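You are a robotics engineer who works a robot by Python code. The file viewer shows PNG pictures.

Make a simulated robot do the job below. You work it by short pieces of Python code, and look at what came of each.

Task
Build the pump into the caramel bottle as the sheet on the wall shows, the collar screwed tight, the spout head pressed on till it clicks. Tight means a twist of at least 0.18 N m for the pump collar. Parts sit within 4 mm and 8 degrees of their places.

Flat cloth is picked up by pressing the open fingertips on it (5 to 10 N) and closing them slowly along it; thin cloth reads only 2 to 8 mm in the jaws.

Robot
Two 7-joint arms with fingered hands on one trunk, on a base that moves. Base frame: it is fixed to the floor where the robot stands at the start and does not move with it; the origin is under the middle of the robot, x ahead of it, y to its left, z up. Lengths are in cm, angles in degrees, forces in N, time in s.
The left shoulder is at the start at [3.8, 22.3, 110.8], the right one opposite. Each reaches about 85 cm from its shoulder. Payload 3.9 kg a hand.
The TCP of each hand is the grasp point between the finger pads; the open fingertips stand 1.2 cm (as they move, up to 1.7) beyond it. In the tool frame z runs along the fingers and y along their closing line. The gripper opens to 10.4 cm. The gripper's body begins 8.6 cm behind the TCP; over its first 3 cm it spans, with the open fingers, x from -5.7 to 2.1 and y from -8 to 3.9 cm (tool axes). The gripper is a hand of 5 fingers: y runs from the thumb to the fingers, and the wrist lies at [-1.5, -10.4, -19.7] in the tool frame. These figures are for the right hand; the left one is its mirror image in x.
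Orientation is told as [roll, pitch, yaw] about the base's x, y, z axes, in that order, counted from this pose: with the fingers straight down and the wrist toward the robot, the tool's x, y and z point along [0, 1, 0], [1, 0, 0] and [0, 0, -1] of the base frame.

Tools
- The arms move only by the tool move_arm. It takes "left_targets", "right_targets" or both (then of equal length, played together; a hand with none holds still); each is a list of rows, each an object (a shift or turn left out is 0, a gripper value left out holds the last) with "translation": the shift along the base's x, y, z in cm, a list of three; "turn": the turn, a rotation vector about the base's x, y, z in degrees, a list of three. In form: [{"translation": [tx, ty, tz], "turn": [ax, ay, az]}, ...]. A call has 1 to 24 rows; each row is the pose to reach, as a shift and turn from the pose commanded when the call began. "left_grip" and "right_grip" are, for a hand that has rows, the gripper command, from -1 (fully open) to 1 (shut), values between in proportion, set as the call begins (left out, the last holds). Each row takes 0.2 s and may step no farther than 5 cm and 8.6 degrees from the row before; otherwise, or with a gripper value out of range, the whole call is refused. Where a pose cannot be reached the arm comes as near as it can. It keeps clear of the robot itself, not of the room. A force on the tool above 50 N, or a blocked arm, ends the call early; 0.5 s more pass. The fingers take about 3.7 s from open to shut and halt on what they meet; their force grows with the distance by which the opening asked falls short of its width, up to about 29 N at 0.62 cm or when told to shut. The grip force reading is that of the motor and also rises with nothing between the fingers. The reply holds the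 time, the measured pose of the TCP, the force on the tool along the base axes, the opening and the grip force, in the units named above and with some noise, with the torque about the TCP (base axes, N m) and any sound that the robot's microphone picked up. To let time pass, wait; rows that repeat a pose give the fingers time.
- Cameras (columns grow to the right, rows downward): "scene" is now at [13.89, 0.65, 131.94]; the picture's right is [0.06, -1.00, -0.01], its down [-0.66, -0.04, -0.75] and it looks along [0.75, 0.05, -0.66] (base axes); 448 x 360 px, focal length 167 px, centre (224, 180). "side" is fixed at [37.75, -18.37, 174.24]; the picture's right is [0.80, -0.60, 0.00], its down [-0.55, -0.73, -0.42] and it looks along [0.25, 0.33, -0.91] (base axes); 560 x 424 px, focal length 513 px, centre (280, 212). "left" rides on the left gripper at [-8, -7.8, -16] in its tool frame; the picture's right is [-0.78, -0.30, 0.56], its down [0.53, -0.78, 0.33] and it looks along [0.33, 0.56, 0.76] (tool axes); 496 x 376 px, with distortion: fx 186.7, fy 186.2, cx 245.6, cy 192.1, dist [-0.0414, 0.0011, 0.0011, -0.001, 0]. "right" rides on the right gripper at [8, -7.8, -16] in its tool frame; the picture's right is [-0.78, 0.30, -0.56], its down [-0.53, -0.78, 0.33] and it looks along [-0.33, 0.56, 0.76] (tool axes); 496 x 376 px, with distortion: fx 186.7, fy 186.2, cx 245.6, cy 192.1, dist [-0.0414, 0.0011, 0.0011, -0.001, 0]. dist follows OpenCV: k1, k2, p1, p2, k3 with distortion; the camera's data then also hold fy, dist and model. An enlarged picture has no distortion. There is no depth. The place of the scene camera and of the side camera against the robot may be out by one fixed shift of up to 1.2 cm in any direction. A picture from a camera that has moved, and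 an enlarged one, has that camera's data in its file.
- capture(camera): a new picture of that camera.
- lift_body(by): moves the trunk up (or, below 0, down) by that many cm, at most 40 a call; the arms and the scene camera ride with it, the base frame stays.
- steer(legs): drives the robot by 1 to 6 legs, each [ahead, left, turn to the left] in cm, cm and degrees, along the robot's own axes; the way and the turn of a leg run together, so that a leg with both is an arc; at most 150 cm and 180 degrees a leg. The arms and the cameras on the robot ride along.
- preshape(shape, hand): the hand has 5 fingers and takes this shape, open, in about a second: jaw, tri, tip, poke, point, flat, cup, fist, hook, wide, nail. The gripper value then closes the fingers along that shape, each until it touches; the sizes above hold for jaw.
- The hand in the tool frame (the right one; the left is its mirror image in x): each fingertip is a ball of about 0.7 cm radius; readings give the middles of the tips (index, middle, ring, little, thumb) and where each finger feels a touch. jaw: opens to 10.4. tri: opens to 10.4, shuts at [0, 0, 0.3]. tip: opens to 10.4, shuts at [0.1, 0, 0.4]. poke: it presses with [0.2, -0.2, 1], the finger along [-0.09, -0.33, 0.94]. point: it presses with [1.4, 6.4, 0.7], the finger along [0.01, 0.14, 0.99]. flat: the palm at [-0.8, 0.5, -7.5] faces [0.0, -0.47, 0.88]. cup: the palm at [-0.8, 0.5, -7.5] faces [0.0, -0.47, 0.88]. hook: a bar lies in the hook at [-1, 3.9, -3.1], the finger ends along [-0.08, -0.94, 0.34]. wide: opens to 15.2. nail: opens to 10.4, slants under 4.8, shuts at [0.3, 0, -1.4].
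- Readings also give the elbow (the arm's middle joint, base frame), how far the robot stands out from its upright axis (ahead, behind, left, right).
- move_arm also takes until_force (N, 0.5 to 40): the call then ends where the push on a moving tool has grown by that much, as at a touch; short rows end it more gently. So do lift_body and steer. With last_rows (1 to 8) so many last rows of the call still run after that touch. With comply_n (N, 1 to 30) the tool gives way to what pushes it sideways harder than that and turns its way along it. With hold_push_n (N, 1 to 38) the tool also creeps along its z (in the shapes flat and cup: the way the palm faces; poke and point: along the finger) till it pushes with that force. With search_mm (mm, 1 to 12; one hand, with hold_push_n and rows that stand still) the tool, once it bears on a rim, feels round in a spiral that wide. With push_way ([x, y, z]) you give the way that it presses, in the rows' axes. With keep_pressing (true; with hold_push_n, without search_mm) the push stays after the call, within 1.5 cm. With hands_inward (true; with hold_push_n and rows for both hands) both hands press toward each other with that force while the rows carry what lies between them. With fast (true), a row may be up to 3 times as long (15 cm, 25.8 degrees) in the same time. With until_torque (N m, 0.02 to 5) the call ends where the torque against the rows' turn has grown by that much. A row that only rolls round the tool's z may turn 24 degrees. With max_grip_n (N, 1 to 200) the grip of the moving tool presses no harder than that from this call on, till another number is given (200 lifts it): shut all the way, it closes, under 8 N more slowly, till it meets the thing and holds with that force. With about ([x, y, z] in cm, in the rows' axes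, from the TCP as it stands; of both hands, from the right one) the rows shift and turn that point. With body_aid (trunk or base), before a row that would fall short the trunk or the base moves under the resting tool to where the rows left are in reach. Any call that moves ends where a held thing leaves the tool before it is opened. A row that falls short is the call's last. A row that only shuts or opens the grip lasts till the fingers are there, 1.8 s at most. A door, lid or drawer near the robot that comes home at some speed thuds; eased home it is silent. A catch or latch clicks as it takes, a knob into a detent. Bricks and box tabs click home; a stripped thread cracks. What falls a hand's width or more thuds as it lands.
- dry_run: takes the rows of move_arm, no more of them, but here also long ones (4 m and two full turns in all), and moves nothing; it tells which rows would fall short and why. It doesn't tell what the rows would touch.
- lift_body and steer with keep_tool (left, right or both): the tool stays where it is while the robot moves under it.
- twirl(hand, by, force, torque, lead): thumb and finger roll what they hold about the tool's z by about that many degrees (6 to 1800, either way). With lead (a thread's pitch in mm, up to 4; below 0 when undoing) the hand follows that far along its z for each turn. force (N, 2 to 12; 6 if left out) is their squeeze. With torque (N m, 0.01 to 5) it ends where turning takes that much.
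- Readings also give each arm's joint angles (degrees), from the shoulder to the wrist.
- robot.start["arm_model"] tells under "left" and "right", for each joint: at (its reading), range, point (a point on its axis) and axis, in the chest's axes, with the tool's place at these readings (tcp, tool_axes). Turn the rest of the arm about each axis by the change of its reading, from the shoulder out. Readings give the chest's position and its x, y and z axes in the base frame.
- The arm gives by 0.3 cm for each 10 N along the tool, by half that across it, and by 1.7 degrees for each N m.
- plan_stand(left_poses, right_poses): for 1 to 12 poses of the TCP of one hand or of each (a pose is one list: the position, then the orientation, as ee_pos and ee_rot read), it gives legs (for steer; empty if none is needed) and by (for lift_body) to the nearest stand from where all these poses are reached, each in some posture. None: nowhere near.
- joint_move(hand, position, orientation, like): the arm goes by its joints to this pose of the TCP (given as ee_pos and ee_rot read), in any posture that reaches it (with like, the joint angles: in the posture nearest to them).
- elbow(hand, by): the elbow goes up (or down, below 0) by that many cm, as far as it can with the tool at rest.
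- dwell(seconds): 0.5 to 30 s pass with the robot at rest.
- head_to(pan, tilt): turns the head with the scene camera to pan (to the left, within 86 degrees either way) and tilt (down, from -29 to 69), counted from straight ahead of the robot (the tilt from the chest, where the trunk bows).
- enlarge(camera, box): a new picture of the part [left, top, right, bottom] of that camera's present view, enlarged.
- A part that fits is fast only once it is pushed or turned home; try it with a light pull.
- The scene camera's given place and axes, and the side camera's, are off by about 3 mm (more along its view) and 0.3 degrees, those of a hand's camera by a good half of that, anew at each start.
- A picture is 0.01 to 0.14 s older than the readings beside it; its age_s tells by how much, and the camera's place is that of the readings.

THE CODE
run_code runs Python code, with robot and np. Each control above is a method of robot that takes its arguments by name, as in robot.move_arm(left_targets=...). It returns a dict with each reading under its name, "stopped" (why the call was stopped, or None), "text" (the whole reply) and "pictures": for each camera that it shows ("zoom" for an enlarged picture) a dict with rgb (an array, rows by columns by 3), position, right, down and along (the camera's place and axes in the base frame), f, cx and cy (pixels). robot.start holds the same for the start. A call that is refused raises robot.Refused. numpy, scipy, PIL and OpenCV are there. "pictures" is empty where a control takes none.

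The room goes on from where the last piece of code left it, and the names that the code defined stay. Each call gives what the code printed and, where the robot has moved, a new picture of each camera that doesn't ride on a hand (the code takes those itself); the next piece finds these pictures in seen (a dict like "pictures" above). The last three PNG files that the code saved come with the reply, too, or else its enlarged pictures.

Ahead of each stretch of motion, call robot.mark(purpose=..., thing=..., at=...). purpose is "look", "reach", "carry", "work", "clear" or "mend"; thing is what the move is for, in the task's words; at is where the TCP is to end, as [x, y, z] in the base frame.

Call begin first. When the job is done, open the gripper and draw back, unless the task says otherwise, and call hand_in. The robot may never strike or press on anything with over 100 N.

Request:
begin()

```text
The code runs in /workdir/runs/start0.
time_s: 0.0
left_ee_pos: [53.17, 22.99, 111.0]
left_ee_rot: [-0.1, 0.1, 0.0]
left_contact_force: [0.2, -0.6, -0.3]
left_moment: [0.01, 0.0, -0.02]
left_finger_gap: 10.33
left_grip_force: 0.1
left_shape: jaw
left_fingertips: [[-0.61, 5.8, 0.32], [1.13, 5.92, 0.4], [2.82, 6.04, 0.04], [4.27, 5.69, -1.87], [-0.06, -5.91, 0.26]]
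left_joint angles: [87.9, 37.6, -38.6, 99.9, 57.3, -112.3, 39.7]
left_elbow: [30.69, 41.34, 108.74]
right_ee_pos: [42.37, -11.01, 109.86]
right_ee_rot: [0.0, 0.1, -0.1]
right_contact_force: [0.6, -0.4, 0.8]
right_moment: [-0.03, -0.01, -0.02]
right_finger_gap: 10.38
right_grip_force: 0.1
right_shape: jaw
right_fingertips: [[0.62, 5.82, 0.33], [-1.02, 5.92, 0.41], [-2.75, 5.93, -0.03], [-4.22, 5.7, -1.92], [0.0, -5.93, 0.24]]
right_joint angles: [124.9, 40.1, -84.4, 120.1, 85.2, -93.4, 79.6]
right_elbow: [26.54, -41.85, 123.72]
trunk travel left (down, up): [-22.7, 16.4]
robot x, y, heading: [0.03, 0.14, 0.1]
stands out: [60.7, 40.4, 49.4, 48.4]
chest position: [0.04, 0.1, 111.13]
chest axes: [[0.995, 0.0, -0.0994], [0.0, 1.0, -0.0003], [0.0994, 0.0003, 0.995]]
head pan, tilt: [3.6, 35.6]
at 0 s; pictures: scene, side
```

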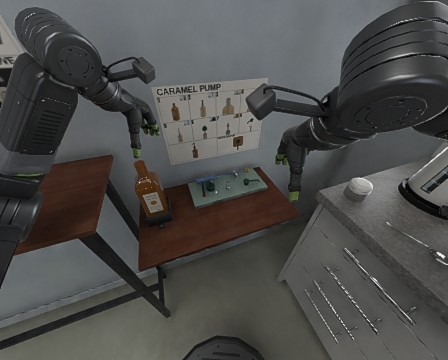

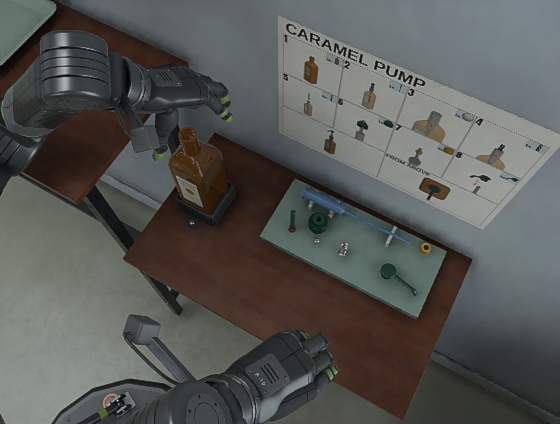

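```python
from PIL import Image
def save(p,name,scale=1):
    im=Image.fromarray(np.array(p['rgb']).astype(np.uint8))
    if scale!=1: im=im.resize((int(im.width*scale),int(im.height*scale)),Image.LANCZOS)
    im.save(name)
print(robot.start.keys())
r=robot.enlarge(camera='scene',box=[145,70,280,175])
print(r['text']); z1=r['pictures']['zoom']; print(z1['rgb'].shape,{k:v for k,v in z1.items() if k!='rgb'})
r=robot.enlarge(camera='side',box=[270,10,560,230])
z2=r['pictures']['zoom']; print(z2['rgb'].shape)
r=robot.enlarge(camera='side',box=[250,170,460,325])
z3=r['pictures']['zoom']; print(z3['rgb'].shape)
save(z1,'a.png',2);save(z2,'b.png',2);save(z3,'c.png',2)
```

```text
dict_keys(['stopped', 'text', 'time_s', 'left_ee_pos', 'left_ee_rot', 'left_contact_force', 'left_moment', 'left_finger_gap', 'left_grip_force', 'left_shape', 'left_fingertips', 'left_joint angles', 'left_elbow', 'right_ee_pos', 'right_ee_rot', 'right_contact_force', 'right_moment', 'right_finger_gap', 'right_grip_force', 'right_shape', 'right_fingertips', 'right_joint angles', 'right_elbow', 'trunk travel left (down, up)', 'robot x, y, heading', 'stands out', 'chest position', 'chest axes', 'head pan, tilt', 'pictures', 'arm_model'])
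3.32 times; it has an f, cx and cy of its own
(360, 448, 3) {'position': array([ 13.89,   0.65, 131.94]), 'right': array([ 0.0621, -0.9981, -0.0059]), 'down': array([-0.6593, -0.0366, -0.751 ]), 'along': array([ 0.7493,  0.0506, -0.6603]), 'f': 553.3, 'cx': 262.2, 'cy': 370.8, 'age_s': 0.047}
(424, 560, 3)
(424, 560, 3)
at 0 s; pictures: a.png, b.png, c.png
```

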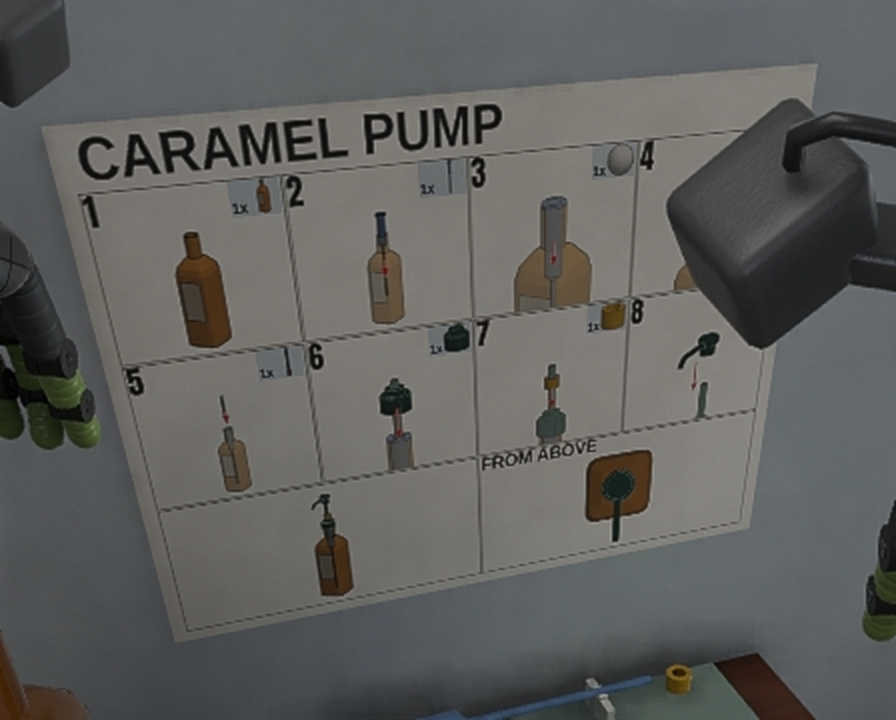

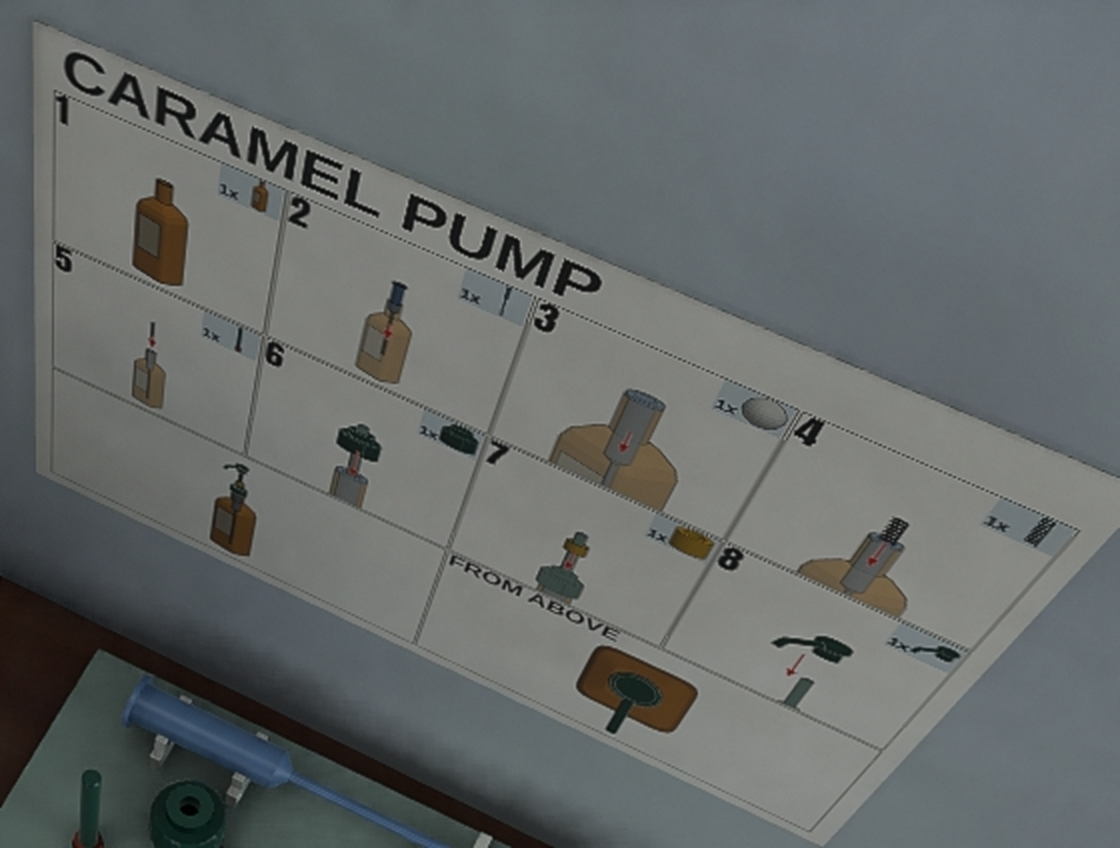

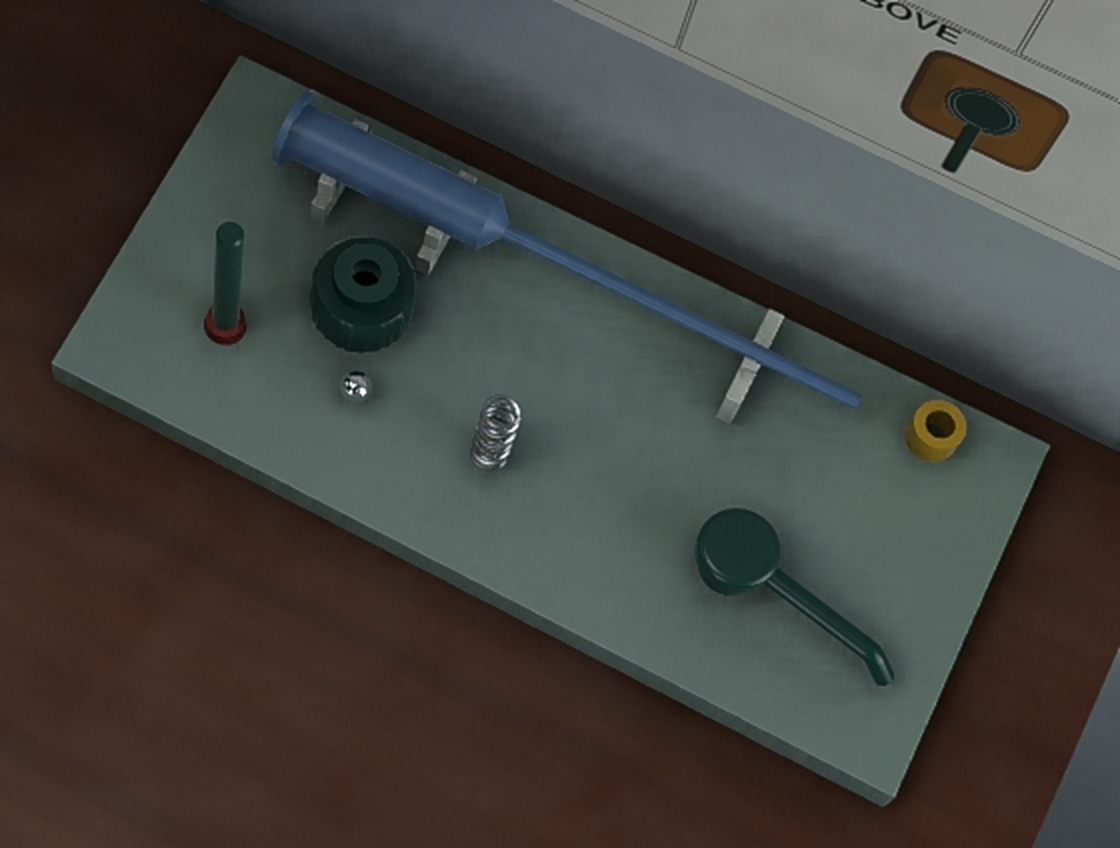

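```python
def zoom(cam,box):
    return robot.enlarge(camera=cam,box=[float(b) for b in box])['pictures']['zoom']
def mont(ps,name,cols=2,scale=1):
    ims=[Image.fromarray(np.array(p['rgb'] if isinstance(p,dict) else p).astype(np.uint8)) for p in ps]
    w=max(i.width for i in ims);h=max(i.height for i in ims)
    rows=(len(ims)+cols-1)//cols
    M=Image.new('RGB',(w*cols,h*rows))
    for k,i in enumerate(ims): M.paste(i,((k%cols)*w,(k//cols)*h))
    if scale!=1: M=M.resize((int(M.width*scale),int(M.height*scale)),Image.LANCZOS)
    M.save(name)
def zc(cam,u,v,w):
    h=w*{'scene':360/448,'side':424/560,'left':376/496,'right':376/496}[cam]
    return zoom(cam,[u-w/2,v-h/2,u+w/2,v+h/2])
mont([zc('side',320,70,90),zc('side',375,92,90),zc('side',440,122,90),zc('side',510,150,90)],'a.png',2,1.3)
mont([zc('side',315,105,70),zc('side',370,128,70),zc('side',428,156,70),zc('side',490,180,70)],'b.png',2,1.3)
mont([zc('side',332,142,60),zc('side',430,186,70),zc('scene',195,150,36),zc('scene',238,143,36)],'c.png',2,1.3)
```

```text
at 0 s; pictures: a.png, b.png, c.png
```

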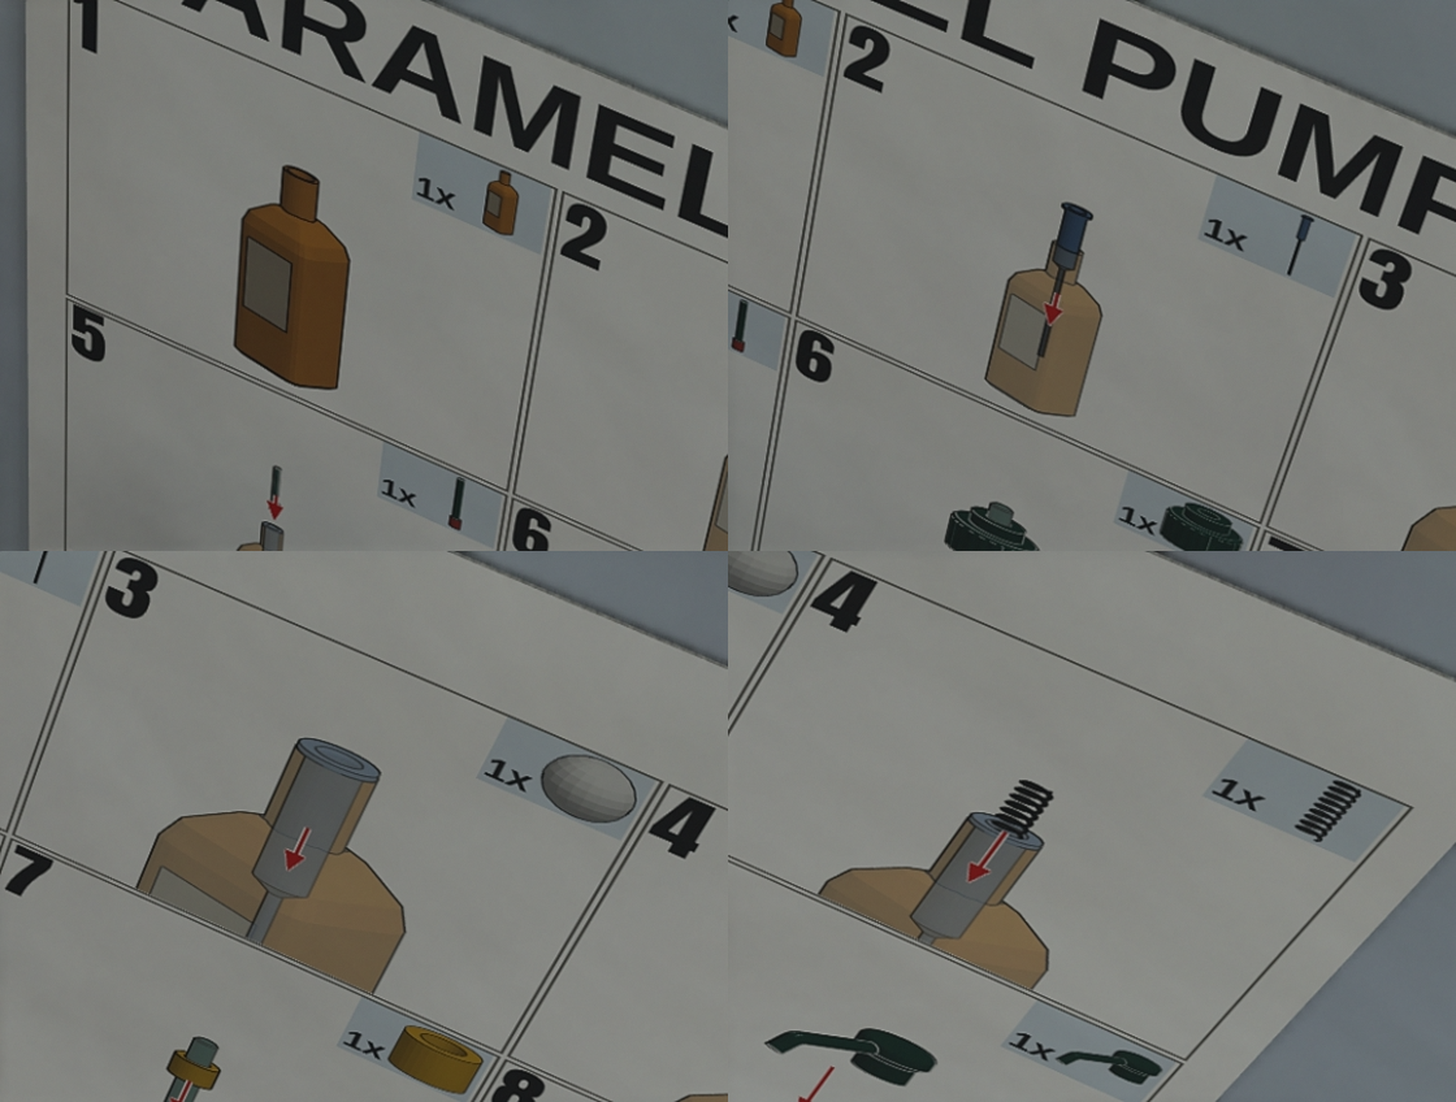

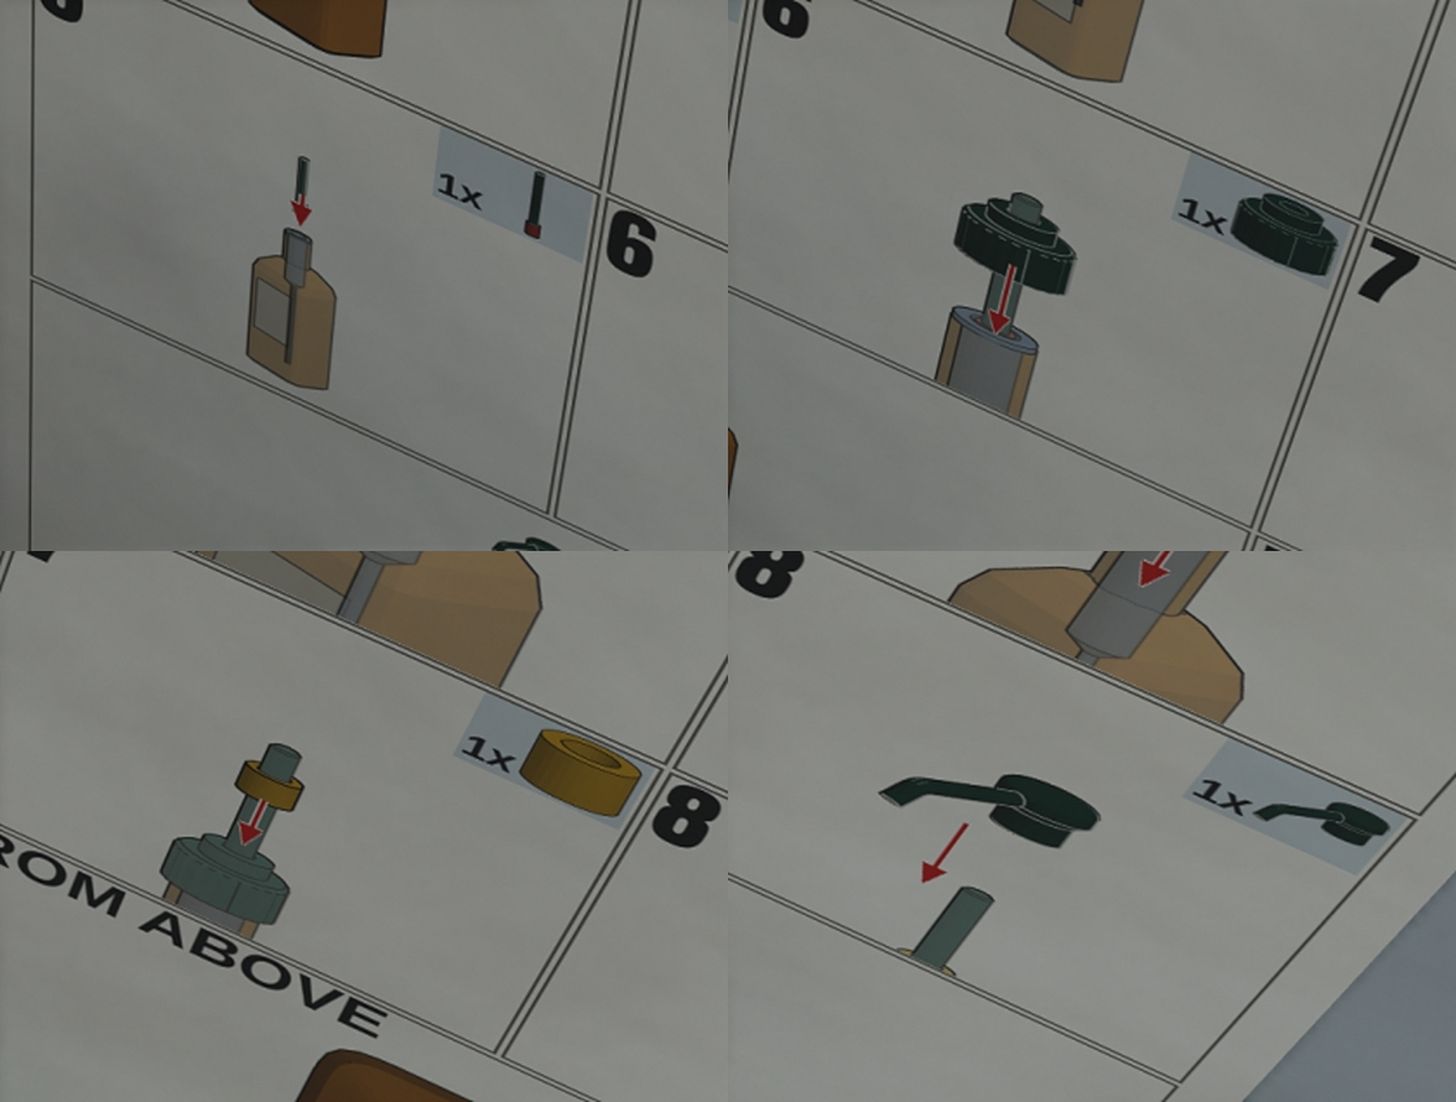

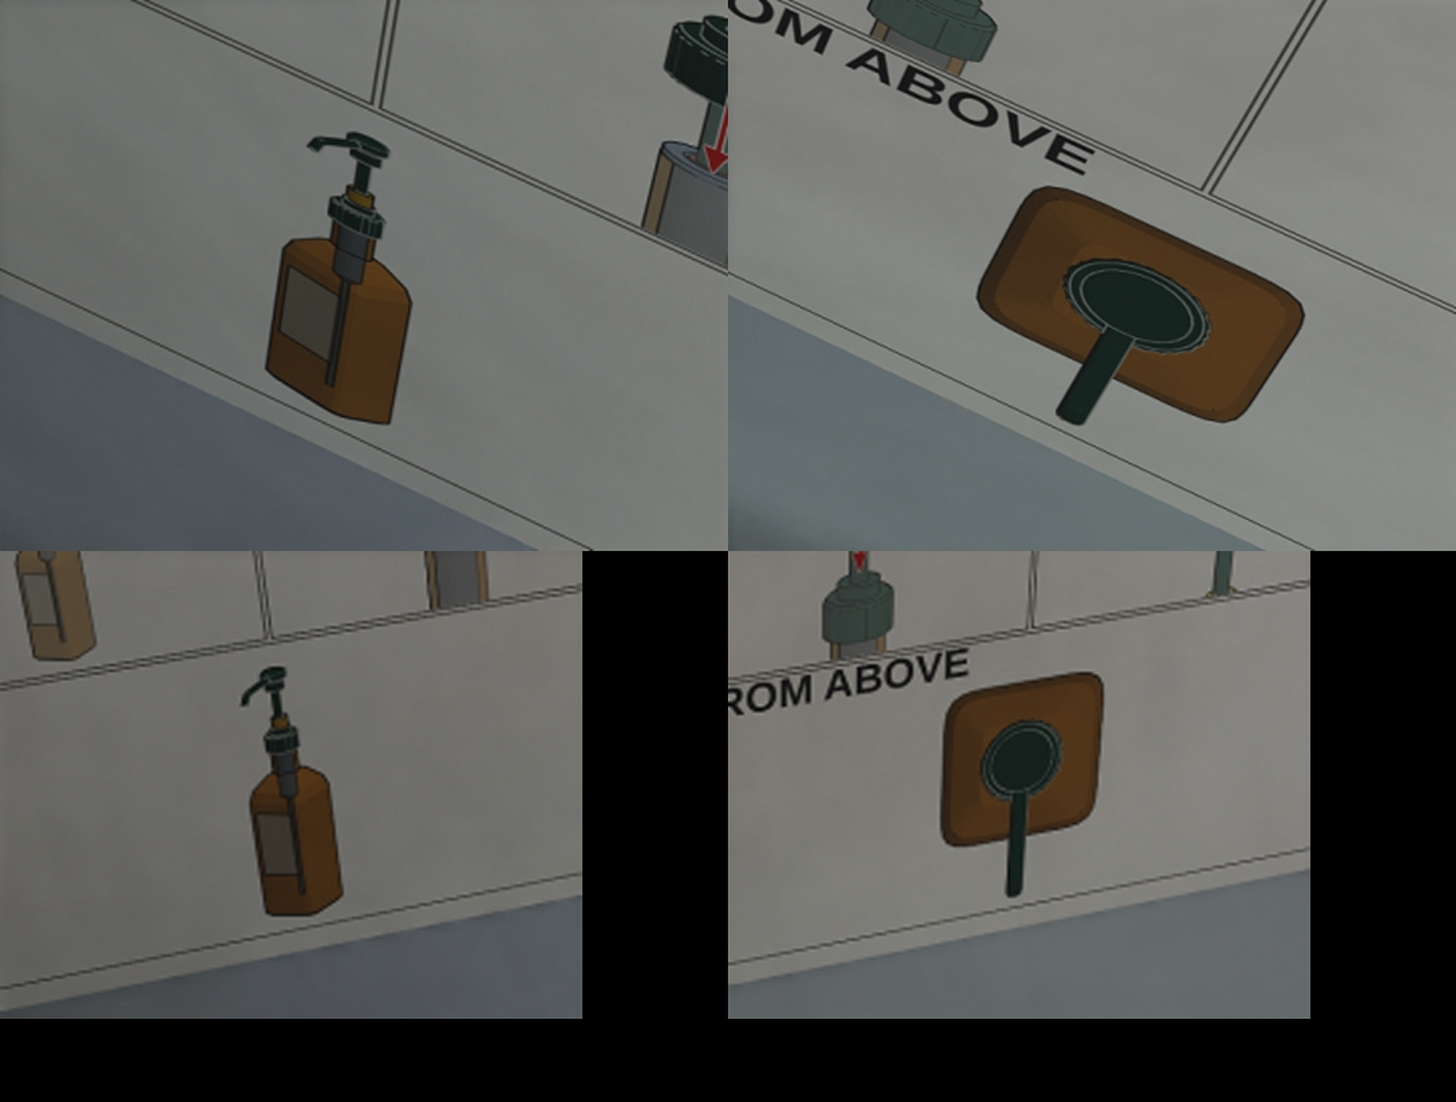

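```python
zb1=zc('side',200,178,150); zb2=zc('scene',152,192,100); zt2=zc('scene',228,186,90)
save(zb1,'a.png',2);save(zb2,'b.png',2);save(zt2,'c.png',2.5)
print(robot.start['arm_model'])
```

```text
{'left': {'at': [87.92, 37.6, -38.56, 99.85, 57.3, -112.29, 39.7], 'range': [[-66.0, 170.0], [-23.0, 147.0], [-147.0, 147.0], [2.0, 144.0], [-164.0, 164.0], [-115.0, 115.0], [-172.0, 172.0]], 'point': [[3.81, 15.32, 0.05], [3.81, 22.27, 0.06], [11.59, 28.27, -0.21], [30.57, 41.27, 0.7], [34.84, 36.59, 8.28], [40.3, 24.43, 23.94], [44.03, 24.43, 19.9]], 'axis': [[0.0, -1.0, -0.0003], [0.0346, -0.0003, 0.9994], [-0.7918, -0.6102, 0.0272], [0.4553, -0.6194, -0.6396], [-0.2656, 0.5912, -0.7615], [-0.4691, -0.7694, -0.4336], [-0.6786, -0.0002, 0.7345]], 'slides': [False, False, False, False, False, False, False], 'tcp': [52.66, 22.93, 5.36], 'tool_axes': [[-0.0001, 1.0, 0.0002], [0.995, 0.0001, 0.0999], [0.0999, 0.0002, -0.995]]}, 'right': {'at': [124.9, 40.11, -84.44, 120.11, 85.16, -93.44, 79.57], 'range': [[-66.0, 170.0], [-23.0, 147.0], [-147.0, 147.0], [2.0, 144.0], [-164.0, 164.0], [-115.0, 115.0], [-172.0, 172.0]], 'point': [[3.81, -15.39, 0.04], [3.81, -22.34, 0.04], [9.97, -28.67, 4.35], [25.28, -41.92, 15.3], [27.72, -32.77, 18.13], [29.61, -12.59, 21.56], [33.35, -12.59, 17.52]], 'axis': [[0.0, -1.0, -0.0003], [0.5735, 0.0003, -0.8192], [0.6266, -0.6443, 0.4385], [-0.622, -0.0744, 0.7795], [0.092, 0.9816, 0.1671], [0.7223, -0.1813, 0.6674], [0.6786, 0.0002, -0.7345]], 'slides': [False, False, False, False, False, False, False], 'tcp': [41.98, -11.08, 2.98], 'tool_axes': [[0.0001, 1.0, 0.0004], [0.995, -0.0001, 0.1], [0.1, 0.0004, -0.995]]}}
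at 0 s; pictures: a.png, b.png, c.png
```

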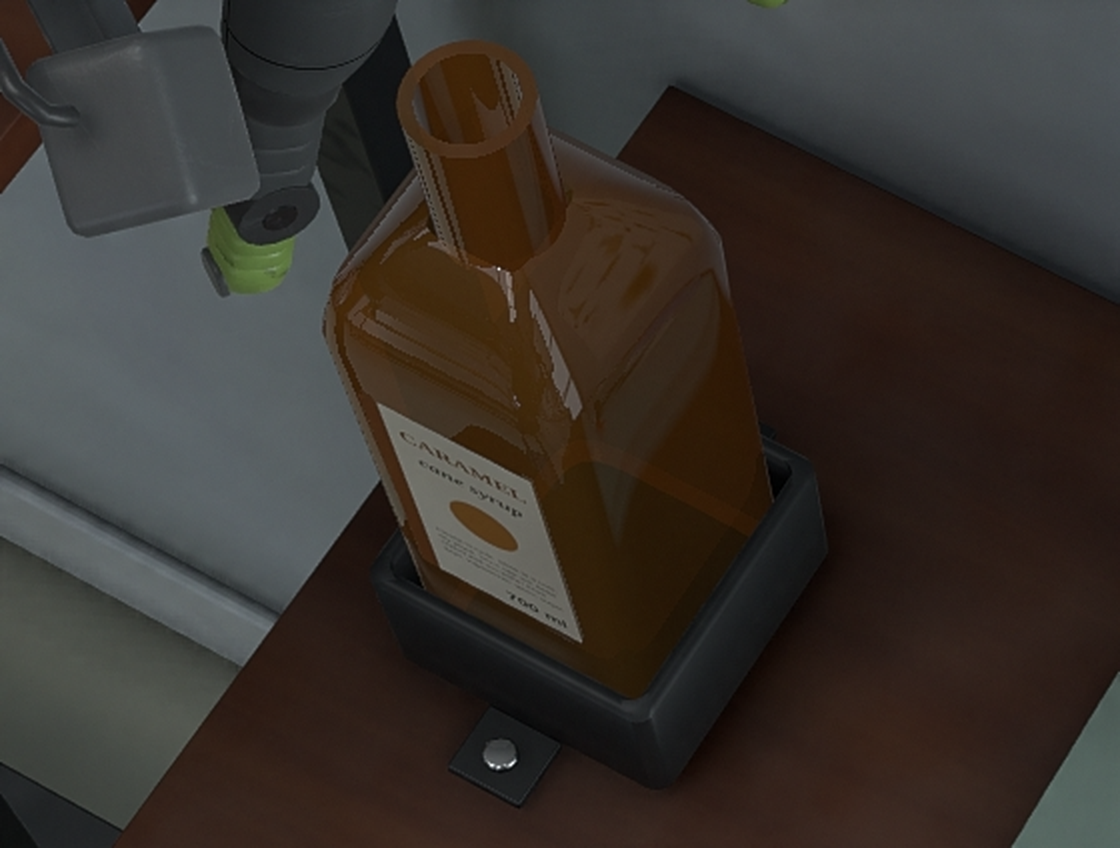

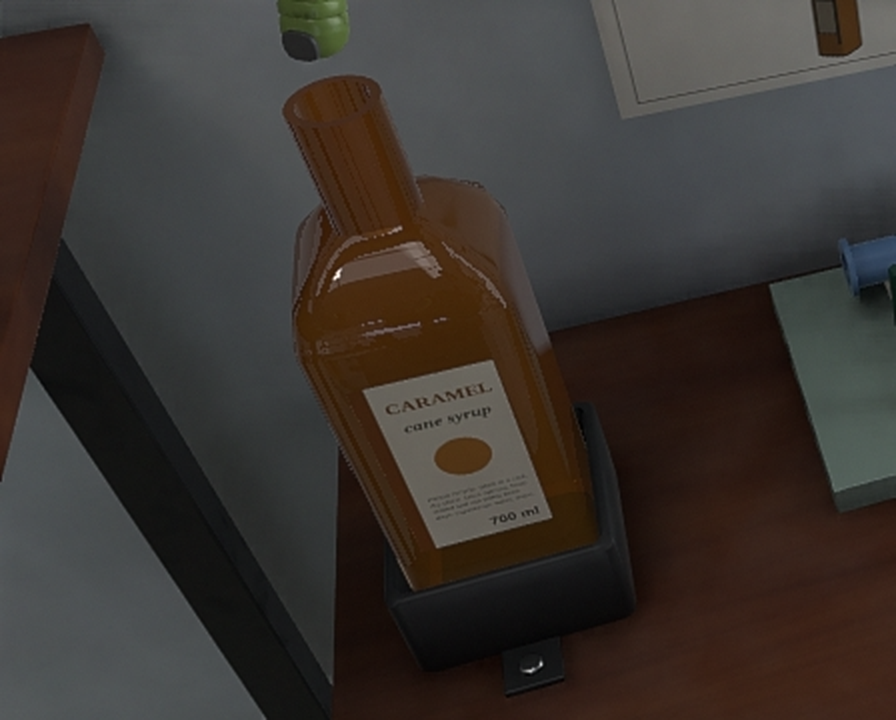

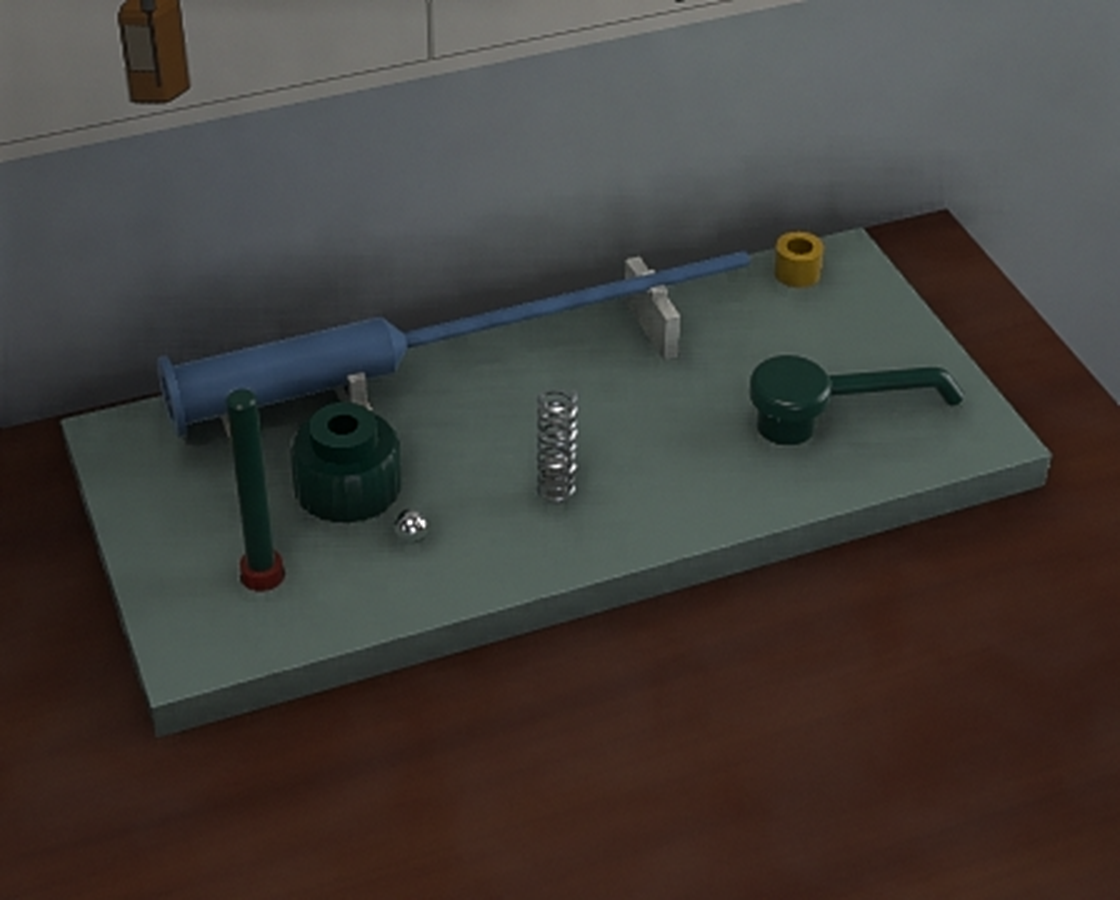

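```python
def ray(p,u,v):
    d=np.array(p['right'])*(u-p['cx'])/p['f']+np.array(p['down'])*(v-p['cy'])/p['f']+np.array(p['along'])
    return np.array(p['position'],float),d/np.linalg.norm(d)
def tri(rays):
    A=np.zeros((3,3));b=np.zeros(3)
    for o,d in rays:
        M=np.eye(3)-np.outer(d,d);A+=M;b+=M@o
    X=np.linalg.solve(A,b)
    return X,[round(float(np.linalg.norm(np.cross(X-o,d))),2) for o,d in rays]
def proj(p,X):
    d=np.array(X)-np.array(p['position'])
    z=d@np.array(p['along'])
    return np.stack([p['cx']+p['f']*(d@np.array(p['right']))/z,p['cy']+p['f']*(d@np.array(p['down']))/z],-1)
def onz(p,u,v,z):
    o,d=ray(p,u,v);return o+d*(z-o[2])/d[2]
np.set_printoptions(precision=2,suppress=True)
pts={'piston top':((230,234),(242,401)),'collar hole':((366,273),(343,425)),'ball':((355,385),(411,525)),'spring top':((501,413),(558,402)),'sleeve':((940,424),(800,245)),'head':((740,547),(790,381)),'tube tip':((858,402),(749,258)),'trayFL':((52,364),(152,708)),'trayFR':((894,796),(1050,454)),'trayBL':((240,57),(62,421)),'trayBR':((1049,446),(864,229))}
for k,(a,b) in pts.items():
    print(k,*tri([ray(z3,a[0]/2,a[1]/2),ray(zt2,b[0]/2.5,b[1]/2.5)]))
print('neck',*tri([ray(zb1,468/2,99/2),ray(zb2,333/2,101/2)]))
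print('bolt',*tri([ray(zb1,500/2,754/2),ray(zb2,532/2,663/2)]))
L0=robot.capture(camera='left')['pictures']['left'];R0=robot.capture(camera='right')['pictures']['right']
print({k:v for k,v in L0.items() if k!='rgb'})
save(L0,'a.png',2);save(R0,'b.png',2)
```

```text
piston top [64.21 12.73 85.92] [0.26, 0.26]
collar hole [68.87 10.24 80.66] [0.27, 0.27]
ball [66.51  7.65 78.04] [0.24, 0.24]
spring top [68.74  2.47 82.33] [0.21, 0.21]
sleeve [82.5  -6.97 79.17] [0.2, 0.2]
head [73.12 -6.14 79.88] [0.2, 0.2]
tube tip [80.18 -4.7  80.22] [0.15, 0.15]
trayFL [58.02 15.53 77.41] [0.31, 0.31]
trayFR [ 72.12 -16.08  77.58] [0.16, 0.16]
trayBL [71.8  21.66 77.58] [0.34, 0.34]
trayBR [85.88 -9.95 77.58] [0.14, 0.14]
neck [ 53.94  28.97 102.16] [0.38, 0.38]
bolt [48.8  26.95 76.43] [0.34, 0.34]
{'position': array([ 45.42,  15.01, 127.06]), 'right': array([-0.3 , -0.78, -0.56]), 'down': array([-0.78,  0.53, -0.33]), 'along': array([ 0.55,  0.33, -0.76]), 'f': 186.7, 'cx': 245.6, 'cy': 192.1, 'fy': 186.2, 'dist': array([-0.04,  0.  ,  0.  , -0.  ,  0.  ]), 'model': 'radial', 'age_s': 0.041}
at 0 s; pictures: a.png, b.png
```

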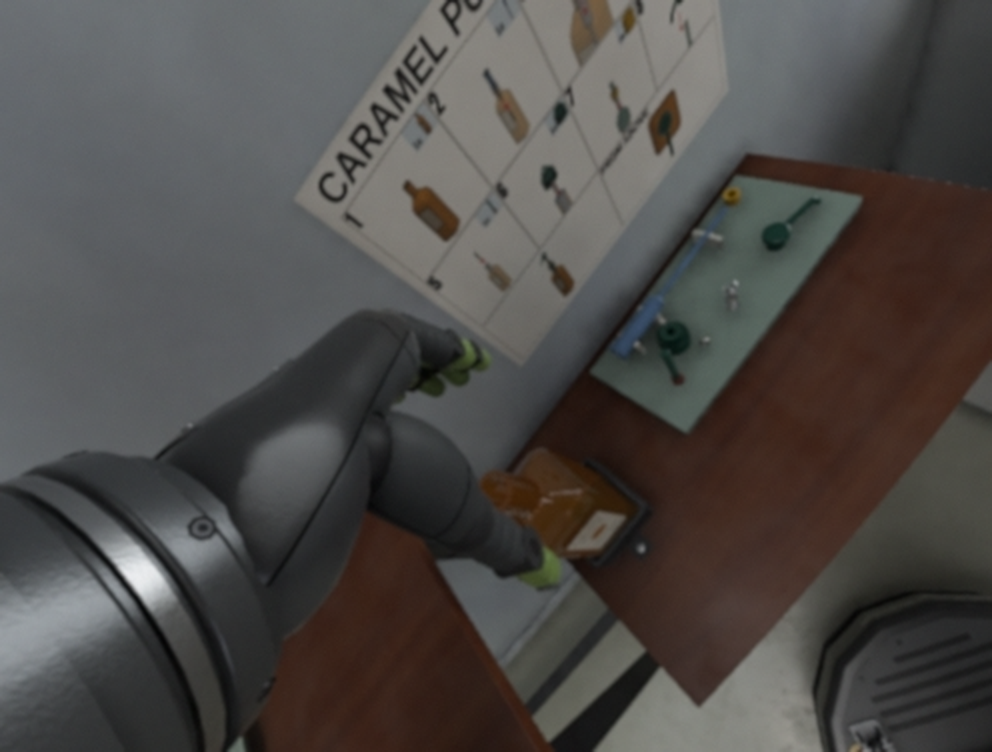

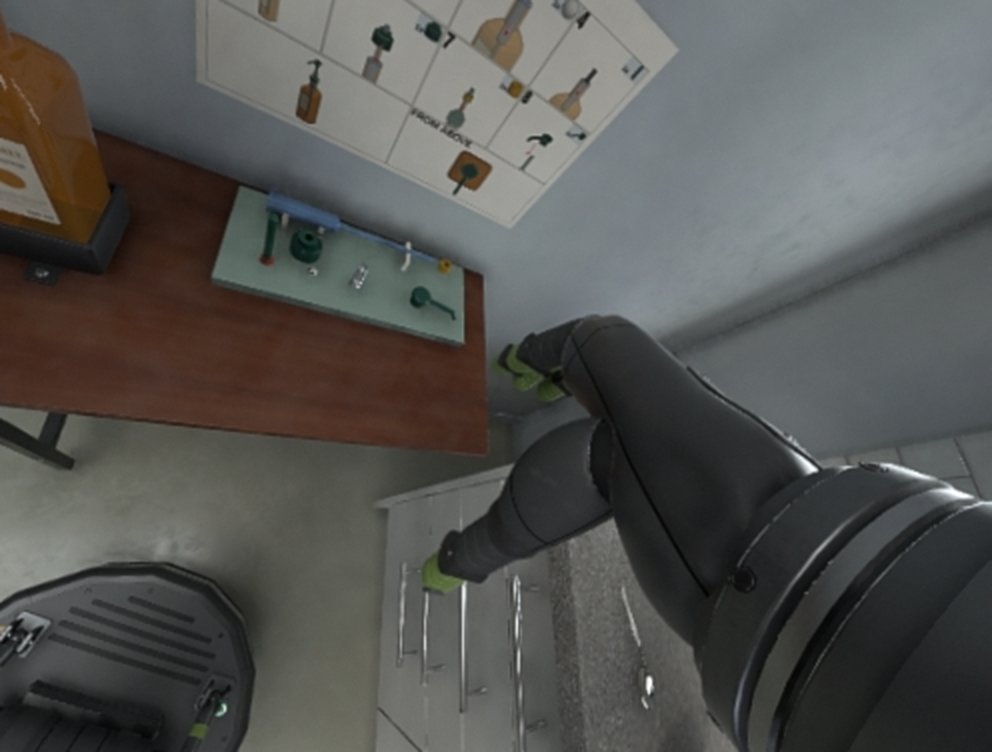

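```python
zl=zc('left',362,150,190); zr=zc('right',170,133,150)
zlb=zc('left',280,255,110)
save(zl,'a.png',2.5);save(zr,'b.png',2.5);save(zlb,'c.png',2.5)
for p in (zl,zr,zlb): print({k:(np.round(v,4).tolist()) for k,v in p.items() if k!='rgb'})
```

```text
{'position': [45.42, 15.01, 127.06], 'right': [-0.2969, -0.776, -0.5564], 'down': [-0.7779, 0.5346, -0.3304], 'along': [0.5539, 0.3348, -0.7624], 'f': 443.1, 'cx': -51.1, 'cy': 298.4, 'age_s': 0.041}
{'position': [34.69, -3.05, 125.76], 'right': [0.2958, -0.7767, 0.5561], 'down': [-0.7775, -0.534, -0.3323], 'along': [0.555, -0.3341, -0.7618], 'f': 584.5, 'cx': 495.4, 'cy': 382.1, 'age_s': 0.033}
{'position': [45.42, 15.01, 127.06], 'right': [-0.2969, -0.776, -0.5564], 'down': [-0.7779, 0.5346, -0.3304], 'along': [0.5539, 0.3348, -0.7624], 'f': 815.0, 'cx': 93.4, 'cy': -92.9, 'age_s': 0.041}
at 0 s; pictures: a.png, b.png, c.png
```

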